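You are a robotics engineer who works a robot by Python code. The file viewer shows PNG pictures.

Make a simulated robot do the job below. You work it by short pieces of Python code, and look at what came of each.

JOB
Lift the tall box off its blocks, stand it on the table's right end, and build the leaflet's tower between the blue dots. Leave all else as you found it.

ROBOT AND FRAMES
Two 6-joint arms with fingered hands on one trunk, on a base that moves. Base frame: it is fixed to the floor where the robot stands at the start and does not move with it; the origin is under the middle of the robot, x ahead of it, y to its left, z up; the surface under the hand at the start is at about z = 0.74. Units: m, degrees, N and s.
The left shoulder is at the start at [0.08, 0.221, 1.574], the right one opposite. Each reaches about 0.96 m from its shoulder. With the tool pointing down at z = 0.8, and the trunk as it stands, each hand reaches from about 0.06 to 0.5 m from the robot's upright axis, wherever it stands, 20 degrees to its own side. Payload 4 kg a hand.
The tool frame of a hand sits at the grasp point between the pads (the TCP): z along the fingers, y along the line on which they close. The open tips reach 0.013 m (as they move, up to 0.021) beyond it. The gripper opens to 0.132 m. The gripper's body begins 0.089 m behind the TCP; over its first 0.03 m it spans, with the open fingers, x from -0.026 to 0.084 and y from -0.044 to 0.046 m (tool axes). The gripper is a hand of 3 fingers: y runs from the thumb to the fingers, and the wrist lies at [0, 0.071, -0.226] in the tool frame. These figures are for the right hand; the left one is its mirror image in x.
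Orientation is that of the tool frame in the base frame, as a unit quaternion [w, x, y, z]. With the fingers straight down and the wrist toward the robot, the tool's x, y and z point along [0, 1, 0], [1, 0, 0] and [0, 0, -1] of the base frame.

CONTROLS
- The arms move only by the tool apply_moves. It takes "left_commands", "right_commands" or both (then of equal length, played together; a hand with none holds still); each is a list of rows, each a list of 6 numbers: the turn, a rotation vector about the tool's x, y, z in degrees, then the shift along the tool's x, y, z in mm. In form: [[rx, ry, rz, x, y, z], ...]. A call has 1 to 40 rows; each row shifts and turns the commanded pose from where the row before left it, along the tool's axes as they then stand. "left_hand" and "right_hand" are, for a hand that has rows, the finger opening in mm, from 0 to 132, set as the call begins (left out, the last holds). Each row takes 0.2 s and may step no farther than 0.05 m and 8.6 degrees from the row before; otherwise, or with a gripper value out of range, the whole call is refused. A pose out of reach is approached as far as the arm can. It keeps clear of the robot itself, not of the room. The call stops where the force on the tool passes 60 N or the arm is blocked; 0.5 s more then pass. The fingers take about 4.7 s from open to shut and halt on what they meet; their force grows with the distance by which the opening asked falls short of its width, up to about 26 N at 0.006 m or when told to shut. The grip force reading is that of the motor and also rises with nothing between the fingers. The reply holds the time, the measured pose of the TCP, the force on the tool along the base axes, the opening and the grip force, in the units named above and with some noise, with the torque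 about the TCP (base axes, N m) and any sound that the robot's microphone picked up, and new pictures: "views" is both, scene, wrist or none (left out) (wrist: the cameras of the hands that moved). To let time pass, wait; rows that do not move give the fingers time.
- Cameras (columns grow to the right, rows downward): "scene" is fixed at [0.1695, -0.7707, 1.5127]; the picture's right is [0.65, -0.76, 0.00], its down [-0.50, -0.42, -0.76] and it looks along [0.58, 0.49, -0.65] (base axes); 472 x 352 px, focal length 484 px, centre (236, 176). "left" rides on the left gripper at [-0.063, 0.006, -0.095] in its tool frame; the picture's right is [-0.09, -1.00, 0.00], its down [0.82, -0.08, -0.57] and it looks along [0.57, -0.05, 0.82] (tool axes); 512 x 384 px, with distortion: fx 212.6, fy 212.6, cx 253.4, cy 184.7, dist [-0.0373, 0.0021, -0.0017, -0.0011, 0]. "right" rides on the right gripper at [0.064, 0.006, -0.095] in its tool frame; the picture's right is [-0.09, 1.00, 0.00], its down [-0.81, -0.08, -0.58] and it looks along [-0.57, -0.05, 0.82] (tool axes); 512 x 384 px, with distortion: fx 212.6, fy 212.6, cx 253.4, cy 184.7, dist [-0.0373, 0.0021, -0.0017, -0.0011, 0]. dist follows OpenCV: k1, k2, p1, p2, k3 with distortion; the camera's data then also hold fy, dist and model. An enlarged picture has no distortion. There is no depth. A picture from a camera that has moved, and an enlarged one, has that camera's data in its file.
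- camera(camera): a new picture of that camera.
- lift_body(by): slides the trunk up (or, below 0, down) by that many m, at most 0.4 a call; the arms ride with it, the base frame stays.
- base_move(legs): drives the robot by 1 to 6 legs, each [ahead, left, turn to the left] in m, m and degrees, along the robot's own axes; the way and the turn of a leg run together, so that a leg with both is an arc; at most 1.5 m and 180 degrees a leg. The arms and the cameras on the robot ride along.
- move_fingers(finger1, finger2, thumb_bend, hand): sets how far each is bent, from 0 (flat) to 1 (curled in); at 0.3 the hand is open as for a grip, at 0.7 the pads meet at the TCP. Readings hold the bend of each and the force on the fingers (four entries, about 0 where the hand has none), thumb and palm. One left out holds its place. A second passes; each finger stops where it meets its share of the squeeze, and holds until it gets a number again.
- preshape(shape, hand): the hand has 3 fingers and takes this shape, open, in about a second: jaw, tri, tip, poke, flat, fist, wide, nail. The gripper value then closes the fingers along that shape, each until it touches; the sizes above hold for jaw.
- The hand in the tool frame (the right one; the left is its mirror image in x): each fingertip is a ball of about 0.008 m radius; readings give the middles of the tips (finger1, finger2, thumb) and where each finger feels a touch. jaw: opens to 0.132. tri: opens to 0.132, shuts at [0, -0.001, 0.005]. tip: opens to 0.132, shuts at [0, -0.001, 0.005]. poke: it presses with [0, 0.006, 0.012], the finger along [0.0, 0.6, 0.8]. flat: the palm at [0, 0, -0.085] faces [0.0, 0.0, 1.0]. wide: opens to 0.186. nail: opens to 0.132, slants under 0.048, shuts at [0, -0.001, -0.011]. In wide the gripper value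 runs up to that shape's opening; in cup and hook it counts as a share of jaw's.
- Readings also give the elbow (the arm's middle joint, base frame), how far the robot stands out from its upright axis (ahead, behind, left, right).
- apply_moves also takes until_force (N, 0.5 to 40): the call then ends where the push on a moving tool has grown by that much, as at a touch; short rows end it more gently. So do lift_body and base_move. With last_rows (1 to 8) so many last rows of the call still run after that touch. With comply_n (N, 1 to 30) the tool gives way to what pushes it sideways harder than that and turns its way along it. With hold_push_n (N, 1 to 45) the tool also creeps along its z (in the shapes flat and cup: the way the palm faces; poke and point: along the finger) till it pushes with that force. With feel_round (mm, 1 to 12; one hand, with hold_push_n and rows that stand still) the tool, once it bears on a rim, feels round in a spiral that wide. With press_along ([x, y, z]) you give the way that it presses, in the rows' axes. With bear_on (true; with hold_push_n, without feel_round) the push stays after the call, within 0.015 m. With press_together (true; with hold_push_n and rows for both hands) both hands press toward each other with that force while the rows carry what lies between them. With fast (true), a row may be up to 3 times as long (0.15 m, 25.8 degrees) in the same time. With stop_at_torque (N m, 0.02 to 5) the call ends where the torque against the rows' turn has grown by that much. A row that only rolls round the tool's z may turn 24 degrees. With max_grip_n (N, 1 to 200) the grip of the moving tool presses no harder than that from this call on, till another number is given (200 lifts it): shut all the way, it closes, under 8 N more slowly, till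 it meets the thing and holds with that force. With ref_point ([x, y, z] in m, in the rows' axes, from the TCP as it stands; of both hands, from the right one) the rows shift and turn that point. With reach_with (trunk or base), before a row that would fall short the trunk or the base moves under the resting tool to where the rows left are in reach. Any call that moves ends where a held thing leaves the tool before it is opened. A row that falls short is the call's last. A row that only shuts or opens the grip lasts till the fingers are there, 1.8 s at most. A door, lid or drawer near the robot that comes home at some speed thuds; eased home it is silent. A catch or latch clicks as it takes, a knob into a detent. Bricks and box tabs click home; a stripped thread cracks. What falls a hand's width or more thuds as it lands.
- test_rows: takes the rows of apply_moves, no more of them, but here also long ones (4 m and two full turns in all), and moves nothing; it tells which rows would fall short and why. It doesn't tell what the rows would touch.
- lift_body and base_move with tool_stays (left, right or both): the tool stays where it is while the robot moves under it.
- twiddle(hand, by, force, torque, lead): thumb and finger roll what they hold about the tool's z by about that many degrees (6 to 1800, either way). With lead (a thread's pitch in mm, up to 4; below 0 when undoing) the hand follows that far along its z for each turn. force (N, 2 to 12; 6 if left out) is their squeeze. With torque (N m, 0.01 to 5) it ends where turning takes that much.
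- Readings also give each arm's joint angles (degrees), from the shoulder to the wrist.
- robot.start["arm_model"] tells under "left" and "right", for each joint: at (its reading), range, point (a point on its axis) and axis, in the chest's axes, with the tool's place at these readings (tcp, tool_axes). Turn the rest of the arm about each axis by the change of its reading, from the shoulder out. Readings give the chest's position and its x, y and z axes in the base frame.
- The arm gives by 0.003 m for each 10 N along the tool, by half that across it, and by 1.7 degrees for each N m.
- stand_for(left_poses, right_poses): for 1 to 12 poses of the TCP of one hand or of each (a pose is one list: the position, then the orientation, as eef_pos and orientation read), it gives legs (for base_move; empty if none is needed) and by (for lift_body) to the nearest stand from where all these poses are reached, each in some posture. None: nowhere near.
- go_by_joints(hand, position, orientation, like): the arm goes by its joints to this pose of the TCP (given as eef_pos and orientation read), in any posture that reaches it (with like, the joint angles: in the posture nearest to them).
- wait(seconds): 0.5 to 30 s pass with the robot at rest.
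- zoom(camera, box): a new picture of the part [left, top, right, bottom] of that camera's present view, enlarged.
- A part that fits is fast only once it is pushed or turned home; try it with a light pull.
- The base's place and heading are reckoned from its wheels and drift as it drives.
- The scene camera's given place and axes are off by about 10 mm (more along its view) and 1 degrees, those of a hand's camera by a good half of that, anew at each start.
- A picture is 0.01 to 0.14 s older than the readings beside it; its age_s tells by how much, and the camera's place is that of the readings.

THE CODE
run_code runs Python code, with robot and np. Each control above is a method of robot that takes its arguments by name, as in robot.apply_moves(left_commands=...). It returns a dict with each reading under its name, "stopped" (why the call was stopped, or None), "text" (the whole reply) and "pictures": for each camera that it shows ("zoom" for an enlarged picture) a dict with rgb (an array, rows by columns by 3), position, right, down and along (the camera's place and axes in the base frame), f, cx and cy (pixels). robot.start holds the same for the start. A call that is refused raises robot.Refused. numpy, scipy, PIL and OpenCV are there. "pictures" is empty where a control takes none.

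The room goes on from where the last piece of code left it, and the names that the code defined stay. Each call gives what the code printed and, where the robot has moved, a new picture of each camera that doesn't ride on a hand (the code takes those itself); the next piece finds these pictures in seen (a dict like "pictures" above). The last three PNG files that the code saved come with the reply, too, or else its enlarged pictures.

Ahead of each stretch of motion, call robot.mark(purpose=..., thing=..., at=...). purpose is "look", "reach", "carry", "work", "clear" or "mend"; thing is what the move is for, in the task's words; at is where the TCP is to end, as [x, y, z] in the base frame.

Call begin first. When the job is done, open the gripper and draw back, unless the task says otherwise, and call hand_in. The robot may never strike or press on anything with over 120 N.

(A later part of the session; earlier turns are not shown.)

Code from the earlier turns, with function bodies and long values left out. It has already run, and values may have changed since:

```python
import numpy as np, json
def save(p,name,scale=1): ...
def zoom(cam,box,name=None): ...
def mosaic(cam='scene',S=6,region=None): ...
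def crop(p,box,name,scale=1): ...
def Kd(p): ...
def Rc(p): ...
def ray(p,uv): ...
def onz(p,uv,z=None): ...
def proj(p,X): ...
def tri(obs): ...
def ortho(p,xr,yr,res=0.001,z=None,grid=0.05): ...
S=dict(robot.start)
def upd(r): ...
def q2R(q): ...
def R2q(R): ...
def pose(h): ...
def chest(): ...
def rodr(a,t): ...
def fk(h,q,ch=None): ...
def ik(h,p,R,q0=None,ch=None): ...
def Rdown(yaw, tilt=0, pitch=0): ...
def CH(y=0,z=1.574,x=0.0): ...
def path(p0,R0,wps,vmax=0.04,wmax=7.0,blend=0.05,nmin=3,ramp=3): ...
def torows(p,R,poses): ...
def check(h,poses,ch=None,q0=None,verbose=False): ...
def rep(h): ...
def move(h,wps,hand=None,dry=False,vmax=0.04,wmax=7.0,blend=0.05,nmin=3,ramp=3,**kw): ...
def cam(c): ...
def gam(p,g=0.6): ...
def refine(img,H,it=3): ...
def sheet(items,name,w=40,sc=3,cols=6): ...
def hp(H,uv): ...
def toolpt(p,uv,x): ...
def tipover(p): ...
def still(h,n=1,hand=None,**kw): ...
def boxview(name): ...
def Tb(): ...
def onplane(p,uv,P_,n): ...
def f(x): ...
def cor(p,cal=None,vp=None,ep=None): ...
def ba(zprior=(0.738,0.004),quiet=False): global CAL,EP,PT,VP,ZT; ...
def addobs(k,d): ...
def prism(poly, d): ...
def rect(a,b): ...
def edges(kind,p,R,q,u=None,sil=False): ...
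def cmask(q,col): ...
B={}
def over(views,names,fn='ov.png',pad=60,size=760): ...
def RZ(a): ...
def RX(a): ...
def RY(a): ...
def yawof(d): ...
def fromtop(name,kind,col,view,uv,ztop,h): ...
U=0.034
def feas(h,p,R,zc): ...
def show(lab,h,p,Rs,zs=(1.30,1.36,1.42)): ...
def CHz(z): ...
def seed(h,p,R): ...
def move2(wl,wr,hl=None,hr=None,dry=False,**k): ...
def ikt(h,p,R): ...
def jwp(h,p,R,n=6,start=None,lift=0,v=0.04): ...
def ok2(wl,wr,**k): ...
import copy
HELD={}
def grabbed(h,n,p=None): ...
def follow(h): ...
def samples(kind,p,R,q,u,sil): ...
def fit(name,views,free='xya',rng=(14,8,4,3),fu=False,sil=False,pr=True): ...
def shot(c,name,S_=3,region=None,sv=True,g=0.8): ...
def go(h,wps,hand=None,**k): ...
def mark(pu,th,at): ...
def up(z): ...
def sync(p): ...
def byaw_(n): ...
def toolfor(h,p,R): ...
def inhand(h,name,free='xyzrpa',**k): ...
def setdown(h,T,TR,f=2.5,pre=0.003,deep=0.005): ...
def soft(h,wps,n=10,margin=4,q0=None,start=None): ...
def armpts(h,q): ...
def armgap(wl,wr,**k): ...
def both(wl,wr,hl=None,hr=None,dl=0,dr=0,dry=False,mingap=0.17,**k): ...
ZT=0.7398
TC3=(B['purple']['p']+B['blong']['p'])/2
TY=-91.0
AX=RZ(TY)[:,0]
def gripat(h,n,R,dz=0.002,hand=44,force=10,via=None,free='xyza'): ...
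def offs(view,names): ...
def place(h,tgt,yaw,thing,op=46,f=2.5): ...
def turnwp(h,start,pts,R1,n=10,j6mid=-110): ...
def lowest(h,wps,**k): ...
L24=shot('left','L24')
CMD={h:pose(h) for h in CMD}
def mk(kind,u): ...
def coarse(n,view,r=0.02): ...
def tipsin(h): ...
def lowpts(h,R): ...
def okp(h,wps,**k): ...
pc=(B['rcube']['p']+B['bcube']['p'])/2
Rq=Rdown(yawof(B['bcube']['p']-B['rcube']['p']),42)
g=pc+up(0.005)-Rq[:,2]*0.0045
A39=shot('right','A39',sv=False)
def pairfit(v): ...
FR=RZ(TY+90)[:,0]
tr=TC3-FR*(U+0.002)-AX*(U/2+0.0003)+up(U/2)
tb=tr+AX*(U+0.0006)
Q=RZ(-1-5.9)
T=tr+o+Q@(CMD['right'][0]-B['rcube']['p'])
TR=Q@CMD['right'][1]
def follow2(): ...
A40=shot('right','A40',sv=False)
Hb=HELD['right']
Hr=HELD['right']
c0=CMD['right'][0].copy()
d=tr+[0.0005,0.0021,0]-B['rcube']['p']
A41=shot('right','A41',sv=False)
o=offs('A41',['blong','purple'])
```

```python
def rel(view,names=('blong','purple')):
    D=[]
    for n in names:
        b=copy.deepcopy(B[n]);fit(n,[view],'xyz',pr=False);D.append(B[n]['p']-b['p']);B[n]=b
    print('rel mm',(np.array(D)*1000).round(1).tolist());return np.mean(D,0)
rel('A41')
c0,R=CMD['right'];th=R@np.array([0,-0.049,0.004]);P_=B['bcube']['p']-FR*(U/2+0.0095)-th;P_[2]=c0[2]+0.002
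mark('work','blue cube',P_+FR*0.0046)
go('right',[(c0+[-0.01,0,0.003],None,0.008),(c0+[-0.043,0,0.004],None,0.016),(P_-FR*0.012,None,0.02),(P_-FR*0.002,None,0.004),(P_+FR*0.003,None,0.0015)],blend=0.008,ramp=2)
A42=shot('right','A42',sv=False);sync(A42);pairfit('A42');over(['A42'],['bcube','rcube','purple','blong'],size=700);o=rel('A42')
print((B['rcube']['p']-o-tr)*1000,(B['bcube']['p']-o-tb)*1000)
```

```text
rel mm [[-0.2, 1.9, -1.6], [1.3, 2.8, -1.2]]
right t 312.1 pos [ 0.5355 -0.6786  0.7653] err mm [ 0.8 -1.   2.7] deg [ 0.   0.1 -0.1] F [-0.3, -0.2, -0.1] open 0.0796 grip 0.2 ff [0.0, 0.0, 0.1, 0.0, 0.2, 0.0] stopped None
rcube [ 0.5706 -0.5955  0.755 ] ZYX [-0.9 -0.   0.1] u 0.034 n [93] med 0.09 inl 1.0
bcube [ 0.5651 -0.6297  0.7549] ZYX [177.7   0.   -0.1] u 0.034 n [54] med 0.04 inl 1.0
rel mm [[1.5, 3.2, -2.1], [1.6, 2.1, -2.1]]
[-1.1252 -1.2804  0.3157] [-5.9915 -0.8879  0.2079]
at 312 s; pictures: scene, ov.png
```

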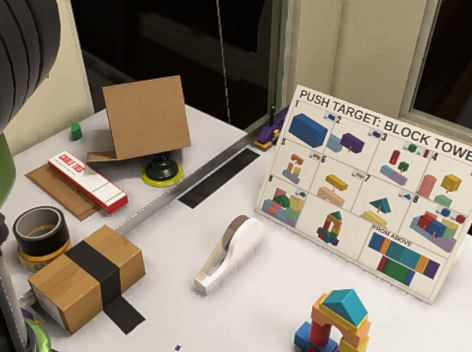

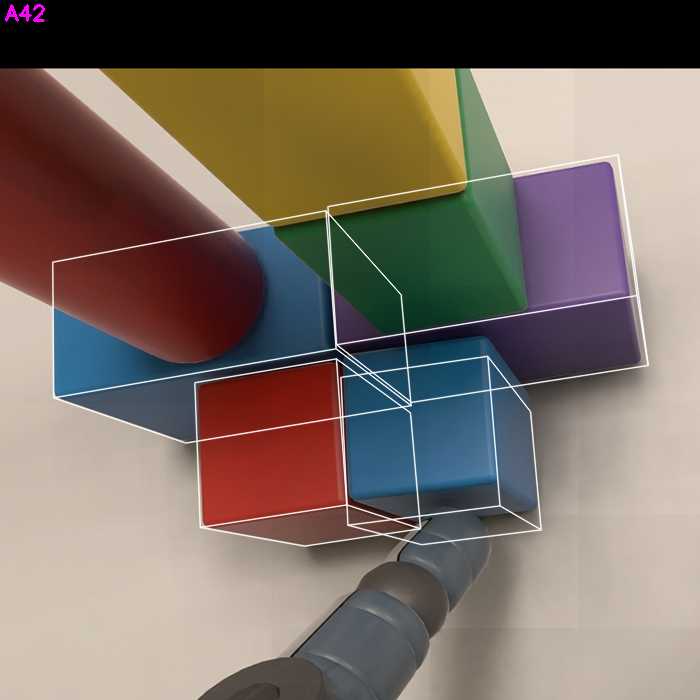

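```python
B['bcube']['p']+=[0.005,0,0];pairfit('A42');print((B['rcube']['p']-o-tr)*1000,(B['bcube']['p']-o-tb)*1000);over(['A42'],['bcube','rcube'],size=400)
for n in ('rcube','bcube'):B[n]['p']=B[n]['p']-o;B[n]['p'][2]=ZT+U/2
L26=shot('left','L26',sv=False);sync(L26);fit('half',['L26','L3','L2','M12'],'xya');over(['L26'],['half'],'c.png',size=400)
def Rtip(psi,ph,tl=-22):return Rdown(psi,0,ph)@RY(tl)
for P_ in [(0.52,-0.42,0.765),(0.52,-0.36,0.765)]:
  for psi in (150,170,190,210,230):
    print(P_,psi,[(ikt('left',P_,Rtip(psi,ph))[0].round(0).tolist(),round(ikt('left',P_,Rtip(psi,ph))[1])) for ph in (0,40)],(np.array(P_)+Rtip(psi,40)@[0,.071,-.226]).round(2))
for yw in (70,90,110,130,150):print(yw,ikt('right',(0.52,-0.42,0.757),Rdown(yw,-13))[0].round(0),ikt('right',(0.52,-0.42,0.83),Rdown(yw,-13))[0].round(0))
print(S['left_joint angles'],S['right_joint angles'])
```

```text
rcube [ 0.5706 -0.5955  0.755 ] ZYX [-0.9 -0.   0.1] u 0.034 n [93] med 0.09 inl 1.0
bcube [ 0.5707 -0.63    0.755 ] ZYX [177.4   0.   -0.1] u 0.034 n [125] med 0.15 inl 0.99
[-1.1247 -1.2784  0.3117] [-0.4036 -1.181   0.322 ]
half [0.7094 0.2912 0.7568] ZYX [51.1  0.  90. ] u 0.034 n [101, 92, 93, 0] med 0.29 inl 0.92
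(0.52, -0.42, 0.765) 150 [([-62.0, 9.0, 0.0, 73.0, -42.0, -61.0, -141.0], 0), ([-73.0, -0.0, 0.0, 67.0, -95.0, -60.0, -84.0], 0)] [ 0.31 -0.4   0.88]
(0.52, -0.42, 0.765) 170 [([-62.0, 15.0, 0.0, 64.0, -46.0, -73.0, -124.0], 0), ([-76.0, 12.0, 0.0, 51.0, -86.0, -80.0, -81.0], 0)] [ 0.32 -0.47  0.88]
(0.52, -0.42, 0.765) 190 [([-61.0, 23.0, 0.0, 53.0, -45.0, -83.0, -109.0], 0), ([-74.0, 35.0, 0.0, 12.0, -77.0, -92.0, -63.0], 2)] [ 0.35 -0.54  0.88]
(0.52, -0.42, 0.765) 210 [([-58.0, 30.0, 0.0, 42.0, -41.0, -91.0, -94.0], 0), ([-70.0, 39.0, 0.0, 12.0, -65.0, -99.0, -60.0], 30)] [ 0.4  -0.59  0.88]
(0.52, -0.42, 0.765) 230 [([-54.0, 37.0, 0.0, 29.0, -34.0, -96.0, -78.0], 0), ([-66.0, 42.0, 0.0, 12.0, -53.0, -106.0, -55.0], 55)] [ 0.46 -0.62  0.88]
(0.52, -0.36, 0.765) 150 [([-58.0, 0.0, 0.0, 83.0, -40.0, -59.0, -146.0], 0), ([-70.0, -9.0, 0.0, 76.0, -96.0, -56.0, -84.0], 0)] [ 0.31 -0.34  0.88]
(0.52, -0.36, 0.765) 170 [([-58.0, 6.0, 0.0, 76.0, -45.0, -72.0, -129.0], 0), ([-73.0, 2.0, 0.0, 65.0, -87.0, -78.0, -84.0], 0)] [ 0.32 -0.41  0.88]
(0.52, -0.36, 0.765) 190 [([-57.0, 13.0, 0.0, 68.0, -45.0, -84.0, -115.0], 0), ([-72.0, 15.0, 0.0, 47.0, -79.0, -94.0, -78.0], 0)] [ 0.35 -0.48  0.88]
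(0.52, -0.36, 0.765) 210 [([-54.0, 18.0, 0.0, 60.0, -42.0, -94.0, -101.0], 0), ([-68.0, 36.0, 0.0, 12.0, -67.0, -102.0, -60.0], 5)] [ 0.4  -0.53  0.88]
(0.52, -0.36, 0.765) 230 [([-51.0, 23.0, 0.0, 52.0, -36.0, -102.0, -87.0], 0), ([-63.0, 39.0, 0.0, 12.0, -55.0, -108.0, -55.0], 30)] [ 0.46 -0.56  0.88]
70 [ -34.   -6.    0.   90.  -33. -110.  -36.] [ -33.  -10.    0.  105.  -36. -115.  -44.]
90 [-34. -11.   0.  95. -39. -98. -52.] [ -34.  -12.    0.  108.  -41. -107.  -60.]
110 [-33. -15.   0.  98. -42. -84. -67.] [-33. -16.   0. 112. -42. -93. -75.]
130 [-29. -19.   0. 101. -40. -68. -85.] [-29. -20.   0. 115. -38. -77. -93.]
150 [ -23.  -21.    0.  103.  -32.  -52. -109.] [ -23.  -23.    0.  116.  -28.  -62. -116.]
[47.1, 1.2, 0.0, 127.3, 38.9, -100.1, 104.0] [53.9, -14.4, 0.0, 90.2, 54.2, -90.5, 17.9]
at 312 s; pictures: ov.png, c.png
```

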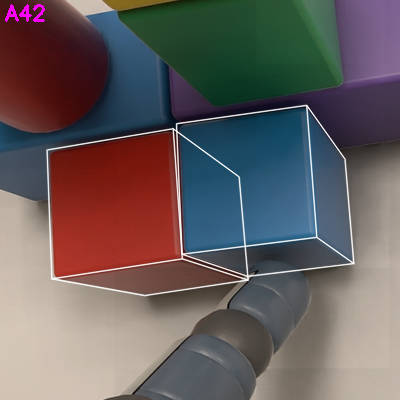

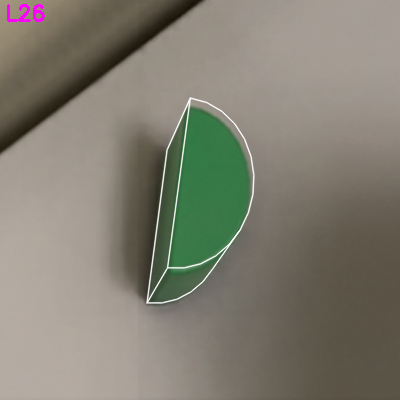

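```python
PS=np.array([0.50,-0.48,0.765])
print([(ikt('left',PS+up(dz),Rtip(48,ph))[0].round(0).tolist(),round(ikt('left',PS+up(dz),Rtip(48,ph))[1])) for ph,dz in ((0,0.08),(38,0.03),(38,0))],(PS+Rtip(48,38)@[0,.071,-.226]).round(3))
c0,R=CMD['right'];w0=(c0+[-0.03,-0.003,0.02],R,0.012)
wr=[w0]+turnwp('right',w0[:2],[(0.49,-0.745,0.84),(0.48,-0.72,0.86)],Rdown(95,-13),n=8,j6mid=-100)
def handpts(h,p,R,op=0.04):
    s=1 if h=='right' else -1;w=0.04+op*0.36
    L=[(s*x,y,z) for x in(0.05,0.084) for y in(-0.01,0.022) for z in(-0.085,-0.125)]+[(s*x,y,z) for x in(-0.045,0.028) for y in(-0.046,0.046) for z in(-0.1,-0.138)]+[(x,y,z) for x in(-0.022,0.022) for y,z in((w,-0.05),(-w,-0.05),(op/2+0.016,0.013),(-op/2-0.016,0.013))]
    return np.array(L)@R.T+p
def boxdist(P_,lo,hi):return np.linalg.norm(np.maximum(np.maximum(np.array(lo)-P_,P_-np.array(hi)),0),axis=1).min()
def clear(h,wps,op=0.04,**k):
    H=np.vstack([handpts(h,p,R,op) for p,R in path(*CMD[h],wps,**k)]);W=np.array([p+R@[0,.071,-.226] for p,R in path(*CMD[h],wps,**k)])
    for nm,lo,hi in [('tower',(0.588,-0.664,0.7),(0.624,-0.566,0.927)),('base',(0.588,-0.684,0.7),(0.624,-0.546,0.774)),('cubes',(0.552,-0.65,0.7),(0.587,-0.58,0.774)),('box',(0.35,-1.14,0.7),(0.6,-0.95,0.95)),('parcel',(0.338,-0.236,0.7),(0.524,-0.118,0.812)),('disp',(0.66,-0.36,0.7),(0.745,-0.315,0.845)),('rolls',(0.365,-0.09,0.7),(0.475,0.03,0.84))]:
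        print(nm,round(boxdist(H,lo,hi),3),round(boxdist(W,lo,hi),3),end='; ')
    print('wall',round(0.352-H[:,1].max(),3),round(0.352-W[:,1].max(),3),'low',H[:,2].min().round(3))
clear('right',wr,0.08,blend=0.03)
ap=B['half']['R'][:,2];Rh=Rdown(yawof(-ap),-22);gh=B['half']['p']+ap*0.012+up(0.0075)-Rh[:,2]*0.0045
wl=[((0.66,0.245,0.90),Rh,0.025),(gh+[-0.008,-0.01,0.055],Rh,0.02)]
clear('left',wl,0.05,blend=0.03)
print('carton',[tri([(cor(L26),a),(cor(L24),b)])[0] for a,b in []],onz(cor(L24),[(1143,318),(1440,0)]))
both(wl,wr,blend=0.03,dry=True,wmax=8.2);save(gam(L26,0.7),'L26.png',0.6)
```

```text
[([-48.0, 2.0, 0.0, 95.0, 39.0, -75.0, 85.0], 0), ([-31.0, 8.0, 0.0, 64.0, 83.0, -81.0, 56.0], 0), ([-31.0, 10.0, 0.0, 55.0, 84.0, -81.0, 49.0], 0)] [ 0.561 -0.286  0.886]
[ 59. -17.   0.  96.  53. -96.  17.] [  33.  -21.    0.  120.  -26.  -66. -120.] 2.787201440059512e-13
tower 0.026 0.225; base 0.026 0.271; cubes 0.0 0.254; box 0.121 0.186; parcel 0.37 0.496; disp 0.282 0.445; rolls 0.516 0.613; wall 0.958 1.006 low 0.742
tower 0.689 0.804; base 0.723 0.838; cubes 0.754 0.87; box 1.056 1.154; parcel 0.337 0.437; disp 0.485 0.599; rolls 0.231 0.319; wall 0.03 0.101 low 0.803
carton [] [[0.7425 0.1454 0.7398]
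 [0.9048 0.1929 0.7398]]
30 rows gap 0.43 2 err 0.0 0.0 every row is in reach
[0.43 0.43 0.43 0.43 0.43 0.44 0.44 0.44 0.44 0.44 0.44 0.44 0.44 0.44 0.44 0.44 0.44 0.44 0.44 0.44 0.44 0.44 0.44 0.44 0.44 0.44 0.44 0.44 0.44
 0.44] [ 41.   1.   0.  67.  37. -99.  82.] [ 46.  20.   0. 126.  40. -65. 104.] [  33.  -21.    0.   90.  -26. -103. -120.] [ 62. -13.   0. 120.  54. -66.  18.]
at 312 s; pictures: scene, L26.png
```

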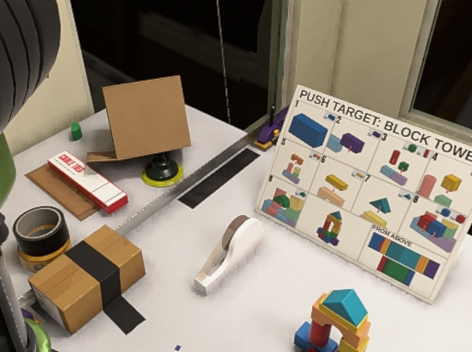

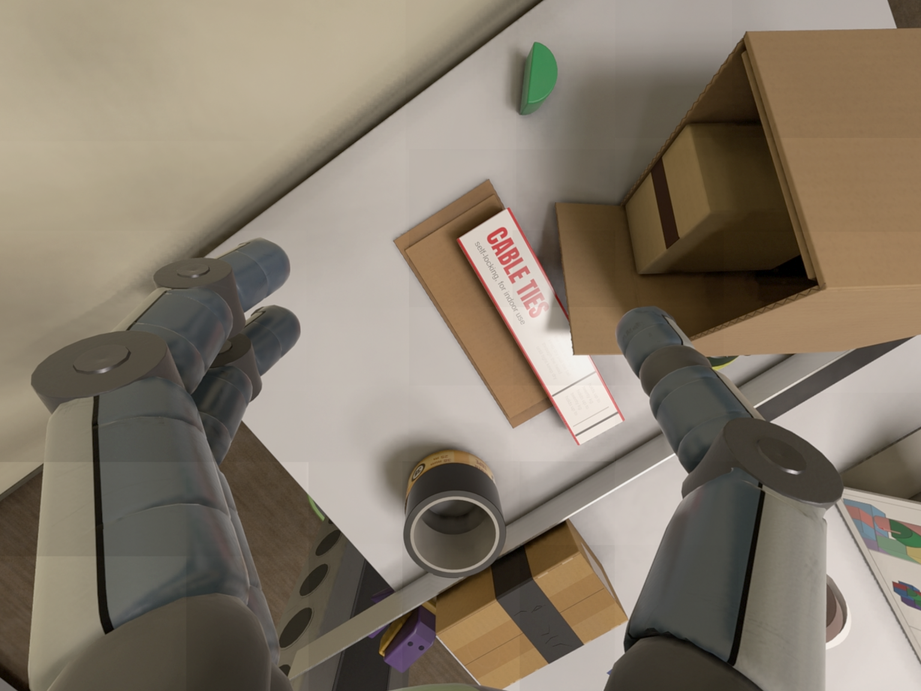

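```python
import inspect
print(wl); print(wr); print(gh, PS); print(Rh)
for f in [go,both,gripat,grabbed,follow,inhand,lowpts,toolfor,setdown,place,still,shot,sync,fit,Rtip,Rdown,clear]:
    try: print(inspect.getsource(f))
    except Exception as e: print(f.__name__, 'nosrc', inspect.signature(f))
print(pose('left'),pose('right'))
print(B['half'])
```

```text
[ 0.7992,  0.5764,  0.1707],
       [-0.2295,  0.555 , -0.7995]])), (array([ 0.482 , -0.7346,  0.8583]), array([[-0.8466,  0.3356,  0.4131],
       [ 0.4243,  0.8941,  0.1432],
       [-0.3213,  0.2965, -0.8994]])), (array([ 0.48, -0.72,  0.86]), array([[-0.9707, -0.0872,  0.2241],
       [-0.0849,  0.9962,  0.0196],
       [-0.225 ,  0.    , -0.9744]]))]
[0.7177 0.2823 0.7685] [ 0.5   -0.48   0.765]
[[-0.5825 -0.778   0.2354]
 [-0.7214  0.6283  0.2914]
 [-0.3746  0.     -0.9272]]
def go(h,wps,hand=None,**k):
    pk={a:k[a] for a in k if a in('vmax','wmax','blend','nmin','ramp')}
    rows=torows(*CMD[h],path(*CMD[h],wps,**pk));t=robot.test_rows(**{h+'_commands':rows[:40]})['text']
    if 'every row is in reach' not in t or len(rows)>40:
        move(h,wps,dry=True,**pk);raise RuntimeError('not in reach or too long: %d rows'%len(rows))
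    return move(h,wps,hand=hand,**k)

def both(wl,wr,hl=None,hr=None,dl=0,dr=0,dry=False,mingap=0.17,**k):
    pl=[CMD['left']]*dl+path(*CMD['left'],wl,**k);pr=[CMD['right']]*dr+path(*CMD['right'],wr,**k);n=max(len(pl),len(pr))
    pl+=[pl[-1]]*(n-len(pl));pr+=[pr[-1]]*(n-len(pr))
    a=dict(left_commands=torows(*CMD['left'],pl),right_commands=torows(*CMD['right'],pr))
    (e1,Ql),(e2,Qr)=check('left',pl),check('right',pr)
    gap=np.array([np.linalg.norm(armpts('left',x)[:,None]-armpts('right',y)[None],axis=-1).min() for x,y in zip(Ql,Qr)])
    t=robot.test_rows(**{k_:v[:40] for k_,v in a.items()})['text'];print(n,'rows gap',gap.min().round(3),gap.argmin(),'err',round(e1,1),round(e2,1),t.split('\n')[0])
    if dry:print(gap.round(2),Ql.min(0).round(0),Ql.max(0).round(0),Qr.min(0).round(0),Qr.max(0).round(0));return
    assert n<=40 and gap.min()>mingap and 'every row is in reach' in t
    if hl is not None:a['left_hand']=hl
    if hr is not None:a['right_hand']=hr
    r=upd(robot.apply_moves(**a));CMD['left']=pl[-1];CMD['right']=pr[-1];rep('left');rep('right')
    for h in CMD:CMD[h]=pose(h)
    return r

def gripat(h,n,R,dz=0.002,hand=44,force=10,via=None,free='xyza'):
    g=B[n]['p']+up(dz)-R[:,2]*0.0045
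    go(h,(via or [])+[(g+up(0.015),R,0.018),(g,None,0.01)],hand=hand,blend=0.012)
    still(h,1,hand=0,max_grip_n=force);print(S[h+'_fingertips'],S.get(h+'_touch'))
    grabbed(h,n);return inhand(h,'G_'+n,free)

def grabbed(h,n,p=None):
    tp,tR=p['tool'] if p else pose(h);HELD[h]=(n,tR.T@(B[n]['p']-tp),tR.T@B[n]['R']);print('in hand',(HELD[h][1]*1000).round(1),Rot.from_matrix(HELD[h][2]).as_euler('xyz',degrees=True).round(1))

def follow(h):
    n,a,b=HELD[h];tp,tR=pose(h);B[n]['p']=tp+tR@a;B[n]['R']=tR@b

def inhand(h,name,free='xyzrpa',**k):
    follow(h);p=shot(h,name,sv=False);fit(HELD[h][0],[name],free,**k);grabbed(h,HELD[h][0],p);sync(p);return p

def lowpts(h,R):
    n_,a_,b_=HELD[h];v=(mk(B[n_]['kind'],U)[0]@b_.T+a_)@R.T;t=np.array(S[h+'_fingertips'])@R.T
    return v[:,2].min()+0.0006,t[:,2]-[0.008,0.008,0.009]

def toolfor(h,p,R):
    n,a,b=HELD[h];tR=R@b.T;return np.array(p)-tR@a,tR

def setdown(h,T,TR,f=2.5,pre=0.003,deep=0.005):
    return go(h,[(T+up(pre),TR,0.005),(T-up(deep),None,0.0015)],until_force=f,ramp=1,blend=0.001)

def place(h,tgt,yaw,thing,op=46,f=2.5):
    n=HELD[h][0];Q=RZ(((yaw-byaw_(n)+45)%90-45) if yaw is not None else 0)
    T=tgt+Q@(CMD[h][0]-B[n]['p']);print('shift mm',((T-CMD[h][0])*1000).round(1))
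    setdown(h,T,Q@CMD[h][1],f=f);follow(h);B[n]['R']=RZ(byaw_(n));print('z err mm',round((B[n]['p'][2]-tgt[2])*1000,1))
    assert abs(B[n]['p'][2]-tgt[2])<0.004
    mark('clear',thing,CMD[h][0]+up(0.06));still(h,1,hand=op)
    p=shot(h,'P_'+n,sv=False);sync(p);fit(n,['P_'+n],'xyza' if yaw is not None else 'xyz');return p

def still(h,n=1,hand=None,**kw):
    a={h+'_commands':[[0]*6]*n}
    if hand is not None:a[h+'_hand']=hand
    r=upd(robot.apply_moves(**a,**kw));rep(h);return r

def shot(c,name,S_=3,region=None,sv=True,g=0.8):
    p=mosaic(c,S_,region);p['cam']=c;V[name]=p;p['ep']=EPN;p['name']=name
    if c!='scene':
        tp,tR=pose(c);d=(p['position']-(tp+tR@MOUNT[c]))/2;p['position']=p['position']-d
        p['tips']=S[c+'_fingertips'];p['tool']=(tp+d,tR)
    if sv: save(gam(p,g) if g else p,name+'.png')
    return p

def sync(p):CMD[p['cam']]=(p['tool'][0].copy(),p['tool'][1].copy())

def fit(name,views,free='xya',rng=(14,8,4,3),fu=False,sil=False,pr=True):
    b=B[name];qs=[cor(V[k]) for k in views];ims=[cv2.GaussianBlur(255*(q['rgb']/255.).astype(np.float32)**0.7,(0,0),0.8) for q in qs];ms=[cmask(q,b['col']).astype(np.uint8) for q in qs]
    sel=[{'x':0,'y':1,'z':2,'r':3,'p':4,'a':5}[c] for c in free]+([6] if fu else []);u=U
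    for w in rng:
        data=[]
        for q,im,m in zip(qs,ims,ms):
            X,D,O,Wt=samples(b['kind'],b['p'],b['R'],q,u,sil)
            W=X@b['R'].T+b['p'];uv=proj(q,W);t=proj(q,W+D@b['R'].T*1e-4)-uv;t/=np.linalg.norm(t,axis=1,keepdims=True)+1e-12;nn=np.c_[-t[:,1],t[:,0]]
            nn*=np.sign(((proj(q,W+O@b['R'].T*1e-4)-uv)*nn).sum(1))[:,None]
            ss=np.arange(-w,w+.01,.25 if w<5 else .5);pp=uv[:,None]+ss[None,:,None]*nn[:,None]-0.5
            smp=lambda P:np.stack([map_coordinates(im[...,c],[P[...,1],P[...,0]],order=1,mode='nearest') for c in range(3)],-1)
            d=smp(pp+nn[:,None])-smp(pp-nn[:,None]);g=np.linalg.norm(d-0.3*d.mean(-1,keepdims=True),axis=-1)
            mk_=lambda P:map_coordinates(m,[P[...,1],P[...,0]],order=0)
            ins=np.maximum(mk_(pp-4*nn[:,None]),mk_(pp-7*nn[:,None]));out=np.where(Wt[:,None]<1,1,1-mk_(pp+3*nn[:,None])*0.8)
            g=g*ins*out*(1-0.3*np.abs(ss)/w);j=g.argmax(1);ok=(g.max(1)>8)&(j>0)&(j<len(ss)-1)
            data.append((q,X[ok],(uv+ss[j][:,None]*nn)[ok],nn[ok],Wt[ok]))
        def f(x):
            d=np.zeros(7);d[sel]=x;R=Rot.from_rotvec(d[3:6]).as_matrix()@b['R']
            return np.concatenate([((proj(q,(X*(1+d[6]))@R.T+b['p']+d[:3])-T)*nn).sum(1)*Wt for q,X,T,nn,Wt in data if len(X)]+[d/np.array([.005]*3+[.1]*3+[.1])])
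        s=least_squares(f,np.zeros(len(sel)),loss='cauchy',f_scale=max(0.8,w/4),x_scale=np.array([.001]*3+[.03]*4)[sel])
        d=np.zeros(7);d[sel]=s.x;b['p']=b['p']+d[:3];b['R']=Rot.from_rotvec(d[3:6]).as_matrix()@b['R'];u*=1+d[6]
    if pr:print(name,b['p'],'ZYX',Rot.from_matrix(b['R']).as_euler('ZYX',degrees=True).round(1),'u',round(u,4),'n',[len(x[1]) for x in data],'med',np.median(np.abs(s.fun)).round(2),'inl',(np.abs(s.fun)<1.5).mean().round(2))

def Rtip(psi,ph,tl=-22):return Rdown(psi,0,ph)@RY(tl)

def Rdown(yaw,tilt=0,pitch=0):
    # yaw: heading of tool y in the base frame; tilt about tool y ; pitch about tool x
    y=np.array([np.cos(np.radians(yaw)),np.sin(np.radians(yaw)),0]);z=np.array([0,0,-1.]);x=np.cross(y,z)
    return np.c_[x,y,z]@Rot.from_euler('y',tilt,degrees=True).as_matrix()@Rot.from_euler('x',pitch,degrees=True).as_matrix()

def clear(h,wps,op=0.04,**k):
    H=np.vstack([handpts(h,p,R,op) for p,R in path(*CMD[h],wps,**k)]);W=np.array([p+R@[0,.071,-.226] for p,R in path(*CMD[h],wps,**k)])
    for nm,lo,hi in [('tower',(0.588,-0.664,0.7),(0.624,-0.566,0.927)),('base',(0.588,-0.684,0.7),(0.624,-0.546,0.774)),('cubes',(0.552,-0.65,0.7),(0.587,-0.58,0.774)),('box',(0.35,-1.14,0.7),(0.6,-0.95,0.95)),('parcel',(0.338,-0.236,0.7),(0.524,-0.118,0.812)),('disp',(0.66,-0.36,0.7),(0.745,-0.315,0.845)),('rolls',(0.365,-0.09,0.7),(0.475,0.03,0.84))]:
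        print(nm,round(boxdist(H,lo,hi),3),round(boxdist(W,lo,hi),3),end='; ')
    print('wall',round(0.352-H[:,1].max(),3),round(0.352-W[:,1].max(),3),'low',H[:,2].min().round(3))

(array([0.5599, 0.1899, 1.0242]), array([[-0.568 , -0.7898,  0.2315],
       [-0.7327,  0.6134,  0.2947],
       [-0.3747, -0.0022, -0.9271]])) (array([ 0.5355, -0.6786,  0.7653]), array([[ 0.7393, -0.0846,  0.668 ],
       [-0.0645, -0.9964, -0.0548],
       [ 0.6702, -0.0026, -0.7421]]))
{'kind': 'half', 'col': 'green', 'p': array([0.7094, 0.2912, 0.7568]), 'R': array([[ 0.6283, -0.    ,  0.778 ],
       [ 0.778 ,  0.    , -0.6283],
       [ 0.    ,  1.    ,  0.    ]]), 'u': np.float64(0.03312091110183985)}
at 312 s; pictures: none, as the robot has not moved
```

```python
print([ (np.round(w[0],3), None if w[1] is None else round(yawof(w[1]),0)) for w in wl]); print([np.round(w[0],3) for w in wr])
p=shot('scene','X',S_=3)
p=shot('left','L0',S_=2)
both(wl,wr,hl=44,blend=0.03,wmax=8.2,dry=True)
```

```text
Traceback (most recent call last):
  File "code105", line 1, in <module>
    print([ (np.round(w[0],3), None if w[1] is None else round(yawof(w[1]),0)) for w in wl]); print([np.round(w[0],3) for w in wr])
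                                                         ~~~~~^^^^^^^^^^^^^^^
TypeError: type numpy.ndarray doesn't define __round__ method
at 312 s; pictures: none, as the robot has not moved
```

```python
print([np.round(w[0],3) for w in wl]); print([np.round(w[0],3) for w in wr])
p=shot('scene','X',S_=3)
p=shot('left','L0',S_=2)
both(wl,wr,hl=44,blend=0.03,wmax=8.2,dry=True)
```

```text
[array([0.66 , 0.245, 0.9  ]), array([0.71 , 0.272, 0.823])]
[array([ 0.505, -0.681,  0.785]), array([ 0.501, -0.705,  0.802]), array([ 0.497, -0.724,  0.817]), array([ 0.493, -0.737,  0.829]), array([ 0.49 , -0.745,  0.84 ]), array([ 0.487, -0.747,  0.848]), array([ 0.484, -0.744,  0.854]), array([ 0.482, -0.735,  0.858]), array([ 0.48, -0.72,  0.86])]
30 rows gap 0.43 2 err 0.0 0.0 every row is in reach
[0.43 0.43 0.43 0.43 0.43 0.44 0.44 0.44 0.44 0.44 0.44 0.44 0.44 0.44 0.44 0.44 0.44 0.44 0.44 0.44 0.44 0.44 0.44 0.44 0.44 0.44 0.44 0.44 0.44
 0.44] [ 41.   1.   0.  67.  37. -99.  82.] [ 46.  20.   0. 126.  40. -65. 104.] [  33.  -21.    0.   90.  -26. -103. -120.] [ 62. -13.   0. 120.  54. -66.  18.]
at 312 s; pictures: scene, X.png, L0.png
```

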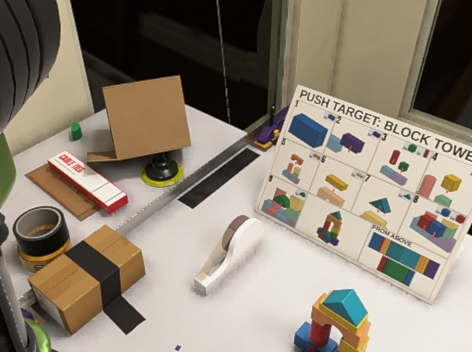

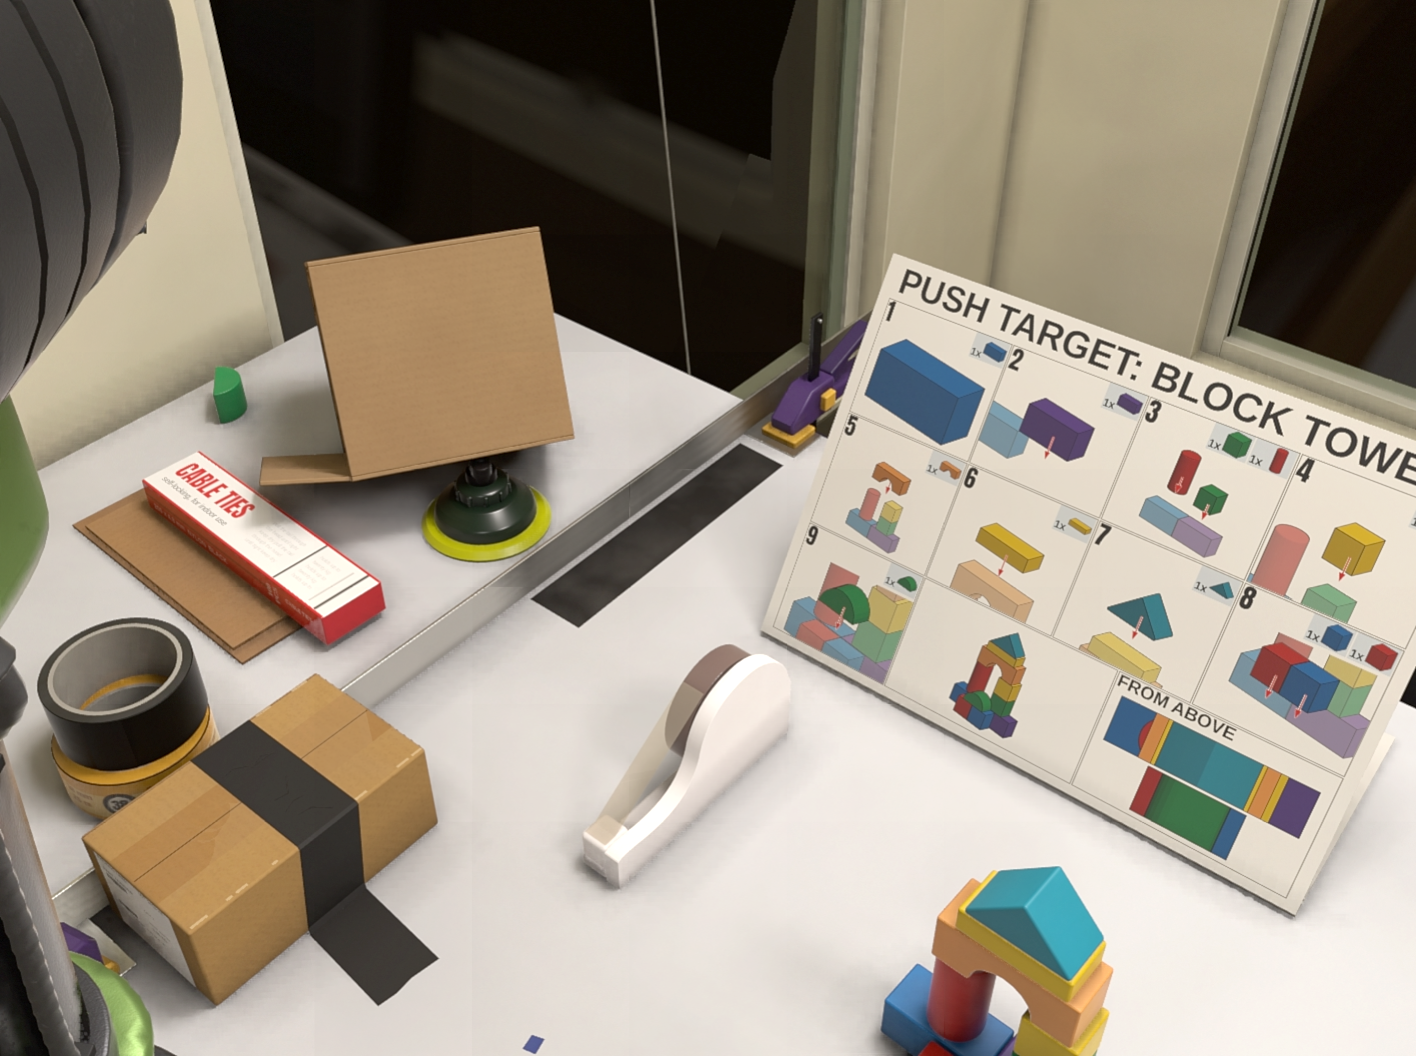

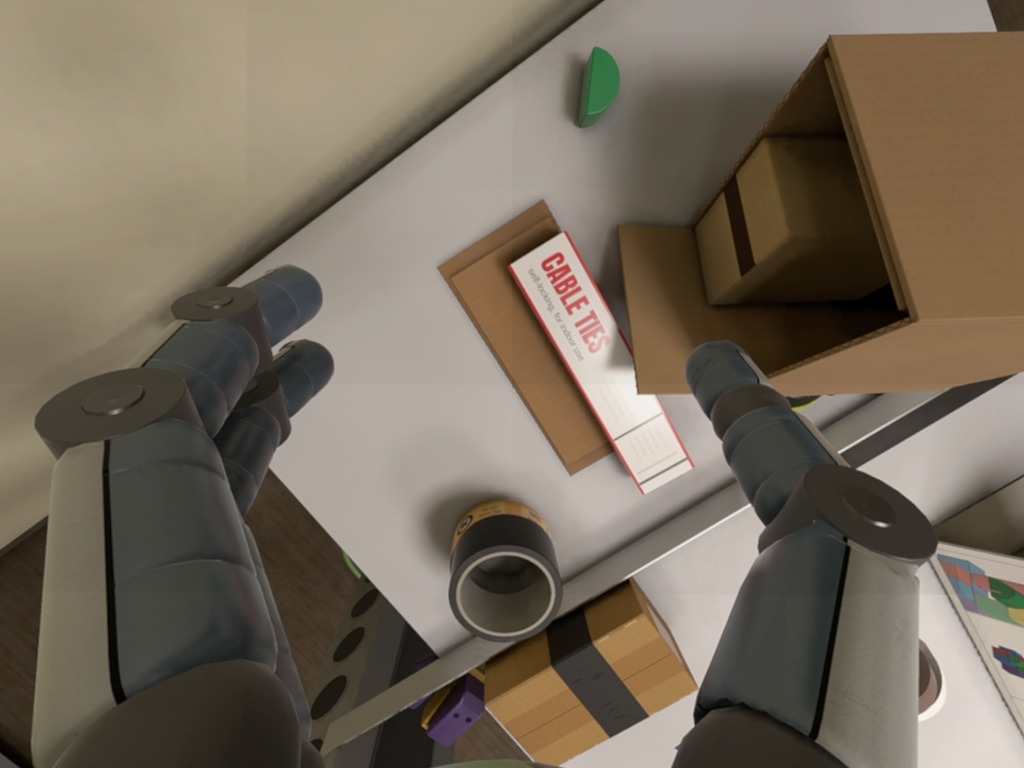

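```python
mark('reach','green half-round block',gh)
r=both(wl,wr,hl=44,blend=0.03,wmax=8.2)
p=shot('left','H0',sv=False);sync(p)
print(B['half']['p'])
coarse('half','H0',0.012) if False else None
fit('half',['H0'],'xya')
over(['H0'],['half'],'o.png')
save(gam(p,0.8),'h0.png')
```

```text
30 rows gap 0.43 2 err 0.0 0.0 every row is in reach
left t 318.4 pos [0.7093 0.2714 0.8241] err mm [-0.4 -0.9  0.6] deg [-0.1 -0.  -0.2] F [0.3, -0.9, -0.7] open 0.0443 grip 0.1 ff [0.0, 0.0, 0.0, 0.0, 0.1, 0.1] stopped None
right t 318.4 pos [ 0.4802 -0.7201  0.8596] err mm [ 0.2 -0.1 -0.4] deg [-0.1 -0.5 -0.2] F [0.1, 0.5, 0.1] open 0.0796 grip 0.0 ff [0.0, 0.1, 0.0, 0.0, 0.0, 0.0] stopped None
[0.7094 0.2912 0.7568]
half [0.7086 0.2899 0.7568] ZYX [52.6  0.  90. ] u 0.034 n [37] med 0.26 inl 0.98
at 318 s; pictures: scene, o.png, h0.png
```

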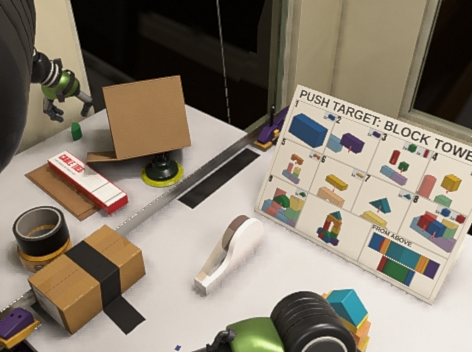

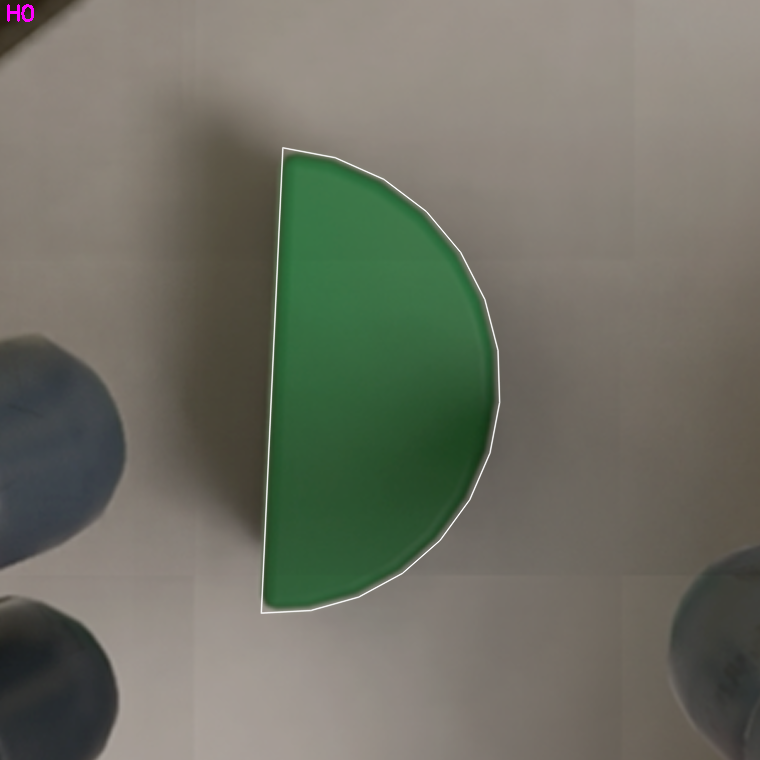

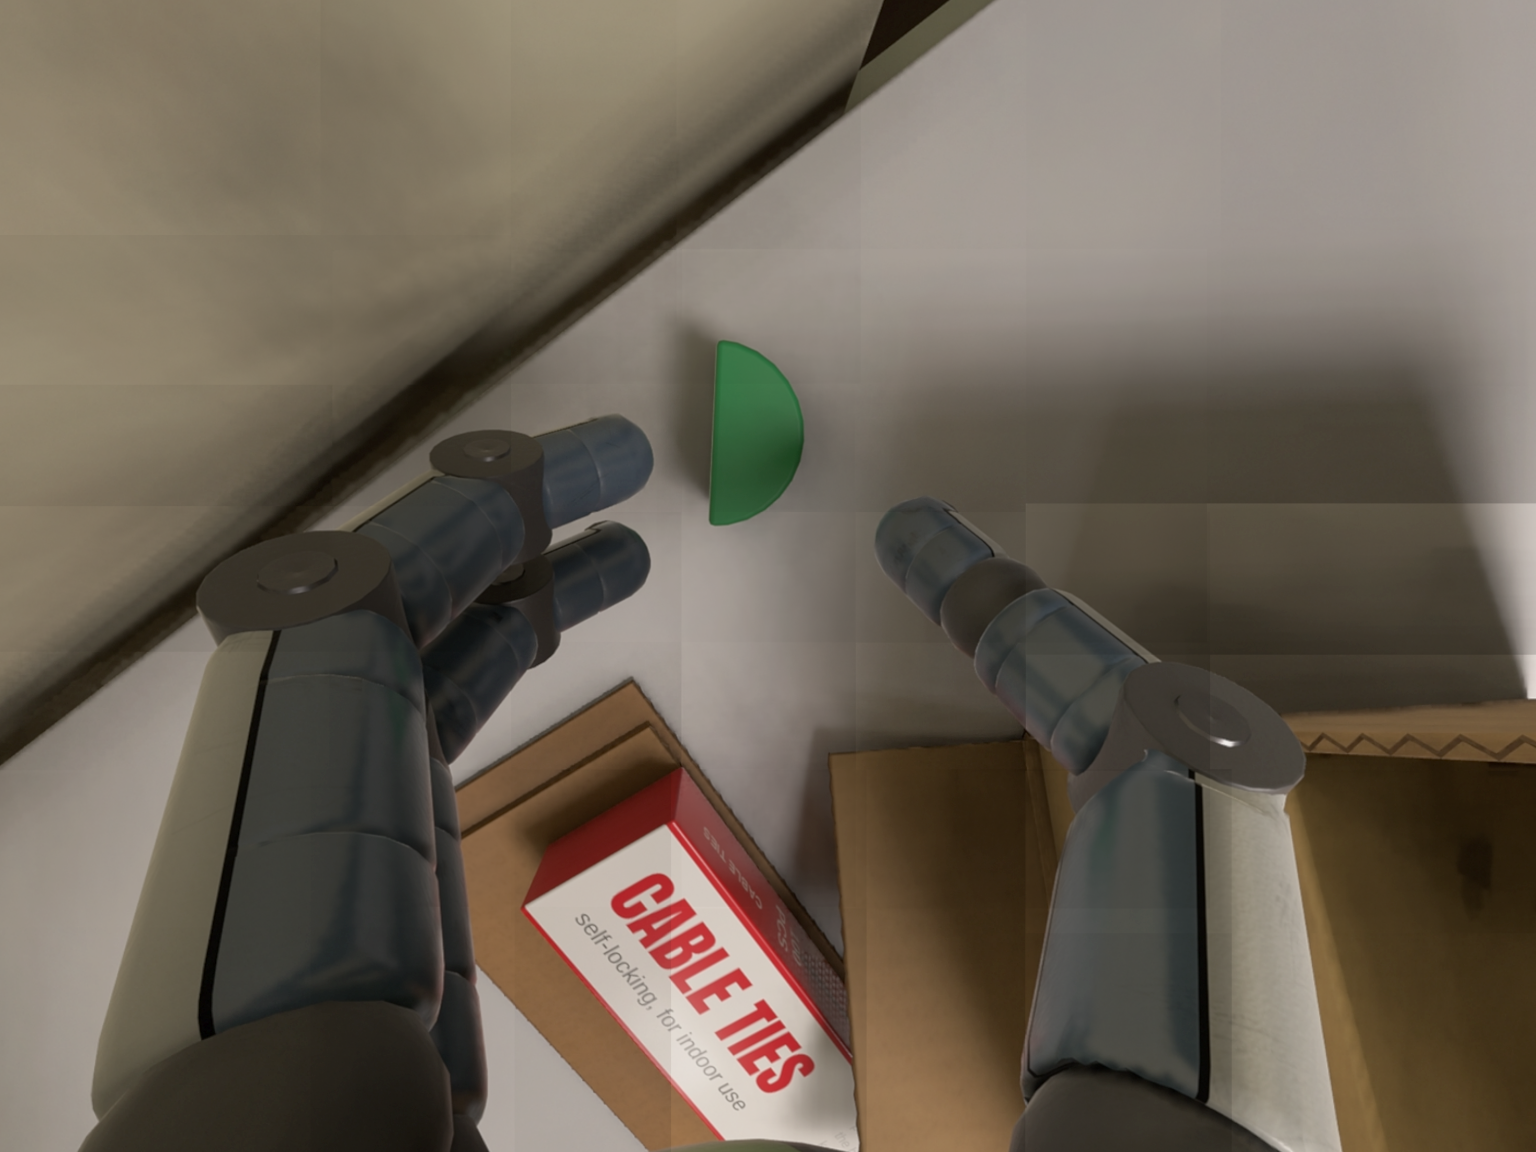

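```python
b=B['half'];ap=b['R'][:,2];print(ap, S['left_fingertips'])
yw=np.degrees(np.arctan2(-ap[1],-ap[0]));Rh=Rdown(yw,-22)
gh=b['p']+ap*0.0116+up(0.0078)-Rh[:,2]*0.007
print(yw,gh)
w=[(gh+up(0.018),Rh,0.018),(gh,None,0.01)]
clear('left',w,0.044,blend=0.012)
mark('reach','green half-round block',gh)
go('left',w,blend=0.012)
p=shot('left','H1',sv=False);sync(p);fit('half',['H1'],'xyza')
tp,tR=p['tool'];print((((np.array(S['left_fingertips'])@tR.T+tp)-B['half']['p'])@B['half']['R']*1000).round(1))
over(['H1'],['half'],'o.png')
```

```text
[ 0.7939 -0.608   0.    ] [[-0.0124, 0.0281, 0.0056], [0.0115, 0.0299, 0.0055], [0.0007, -0.0317, 0.0044]]
142.5523806771601 [0.7163 0.2808 0.7711]
tower 0.74 0.824; base 0.736 0.829; cubes 0.774 0.862; box 1.124 1.204; parcel 0.35 0.419; disp 0.493 0.59; rolls 0.256 0.298; wall 0.021 0.095 low 0.751
left t 320.1 pos [0.7164 0.2798 0.7712] err mm [ 0.1 -1.   0.1] deg [-0.3  0.3 -0.1] F [0.5, 0.6, -0.2] open 0.0443 grip 0.1 ff [0.0, 0.0, 0.0, 0.0, 0.0, 0.1] stopped None
half [0.7096 0.2892 0.7551] ZYX [52.4  0.  90. ] u 0.034 n [37] med 0.02 inl 1.0
[[ 10.6  15.4 -16.3]
 [-11.7   6.7 -18. ]
 [ -1.9  11.6  43.6]]
at 320 s; pictures: scene, o.png
```

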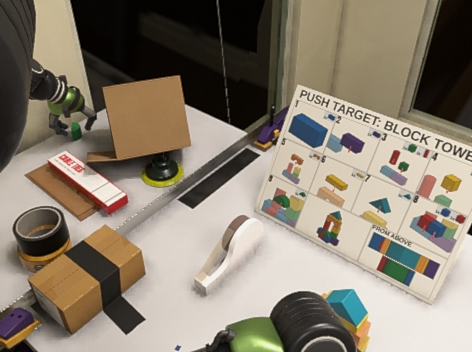

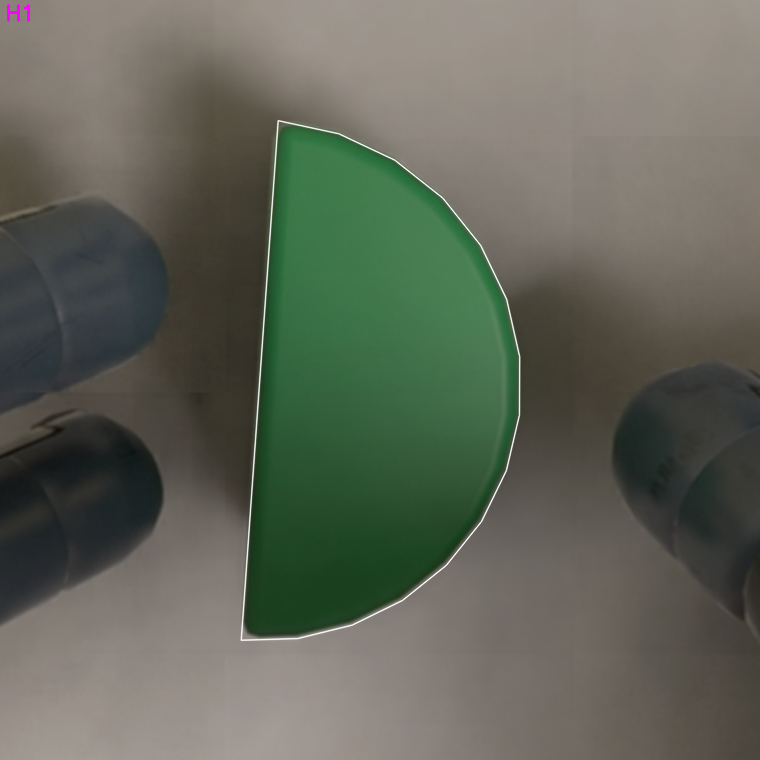

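```python
b=B['half']
g2=CMD['left'][0]-up(0.003)+b['R'][:,0]*0.001-b['R'][:,2]*0.001
go('left',[(g2,None,0.003)],hand=0,max_grip_n=8,ramp=1,nmin=1)
print(S['left_fingertips'],S.get('left_touch'))
```

```text
left t 321.1 pos [0.7177 0.2824 0.7683] err mm [0.7 1.4 0.2] deg [ 0.2 -0.1  0. ] F [0.5, 0.0, -0.6] open 0.0256 grip 0.0 ff [0.1, 0.0, 0.0, 0.1, 0.0, 0.0] stopped None
[[-0.0124, 0.0188, 0.0053], [0.0123, 0.0198, 0.0051], [0.0001, -0.0201, 0.0046]] [[-0.0113, 0.0432, 0.0055], [0.0123, 0.044, 0.0053], [-0.0004, -0.0421, 0.004]]
at 321 s; pictures: scene
```

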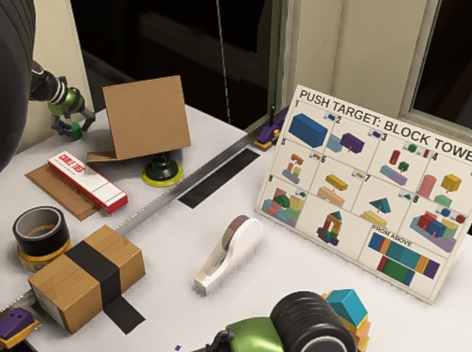

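```python
r=robot.camera(camera='left');print(r['text'][:900]);print([k for k in r])
```

```text
taken
['stopped', 'text', 'taken', 'pictures']
at 321 s; pictures: none, as the robot has not moved
```

```python
still('left',1,hand=0,max_grip_n=8);print(S['left_fingertips'],S.get('left_touch'))
grabbed('left','half');p=inhand('left','G_half','xyza')
print(tipsin('left'))
over(['G_half'],['half'],'o.png')
```

```text
left t 322.0 pos [0.7176 0.2822 0.7682] err mm [0.6 1.2 0.1] deg [ 0.1 -0.2  0.1] F [0.1, -0.3, -0.2] open 0.0228 grip 7.8 ff [3.6, 3.0, 0.0, 0.0, 6.7, 0.0] stopped None
[[-0.0117, 0.0175, 0.0054], [0.0125, 0.0181, 0.0048], [-0.0001, -0.0185, 0.0029]] [[-0.0116, 0.0126, 0.0046], [0.0108, 0.0122, 0.0052], [-0.0006, -0.0118, 0.0045]]
in hand [ 4.3 10.6 12.4] [ -90.   -21.8 -179.8]
half [0.7095 0.289  0.7563] ZYX [52.3  0.  90. ] u 0.034 n [34] med 0.08 inl 0.98
in hand [ 3.4 11.6 11.4] [ -90.   -21.8 -179.7]
tips in block frame [[11.8, 11.2, -5.9], [-10.9, 2.8, -6.4], [0.2, 9.3, 30.1]]
None
at 322 s; pictures: scene, o.png
```

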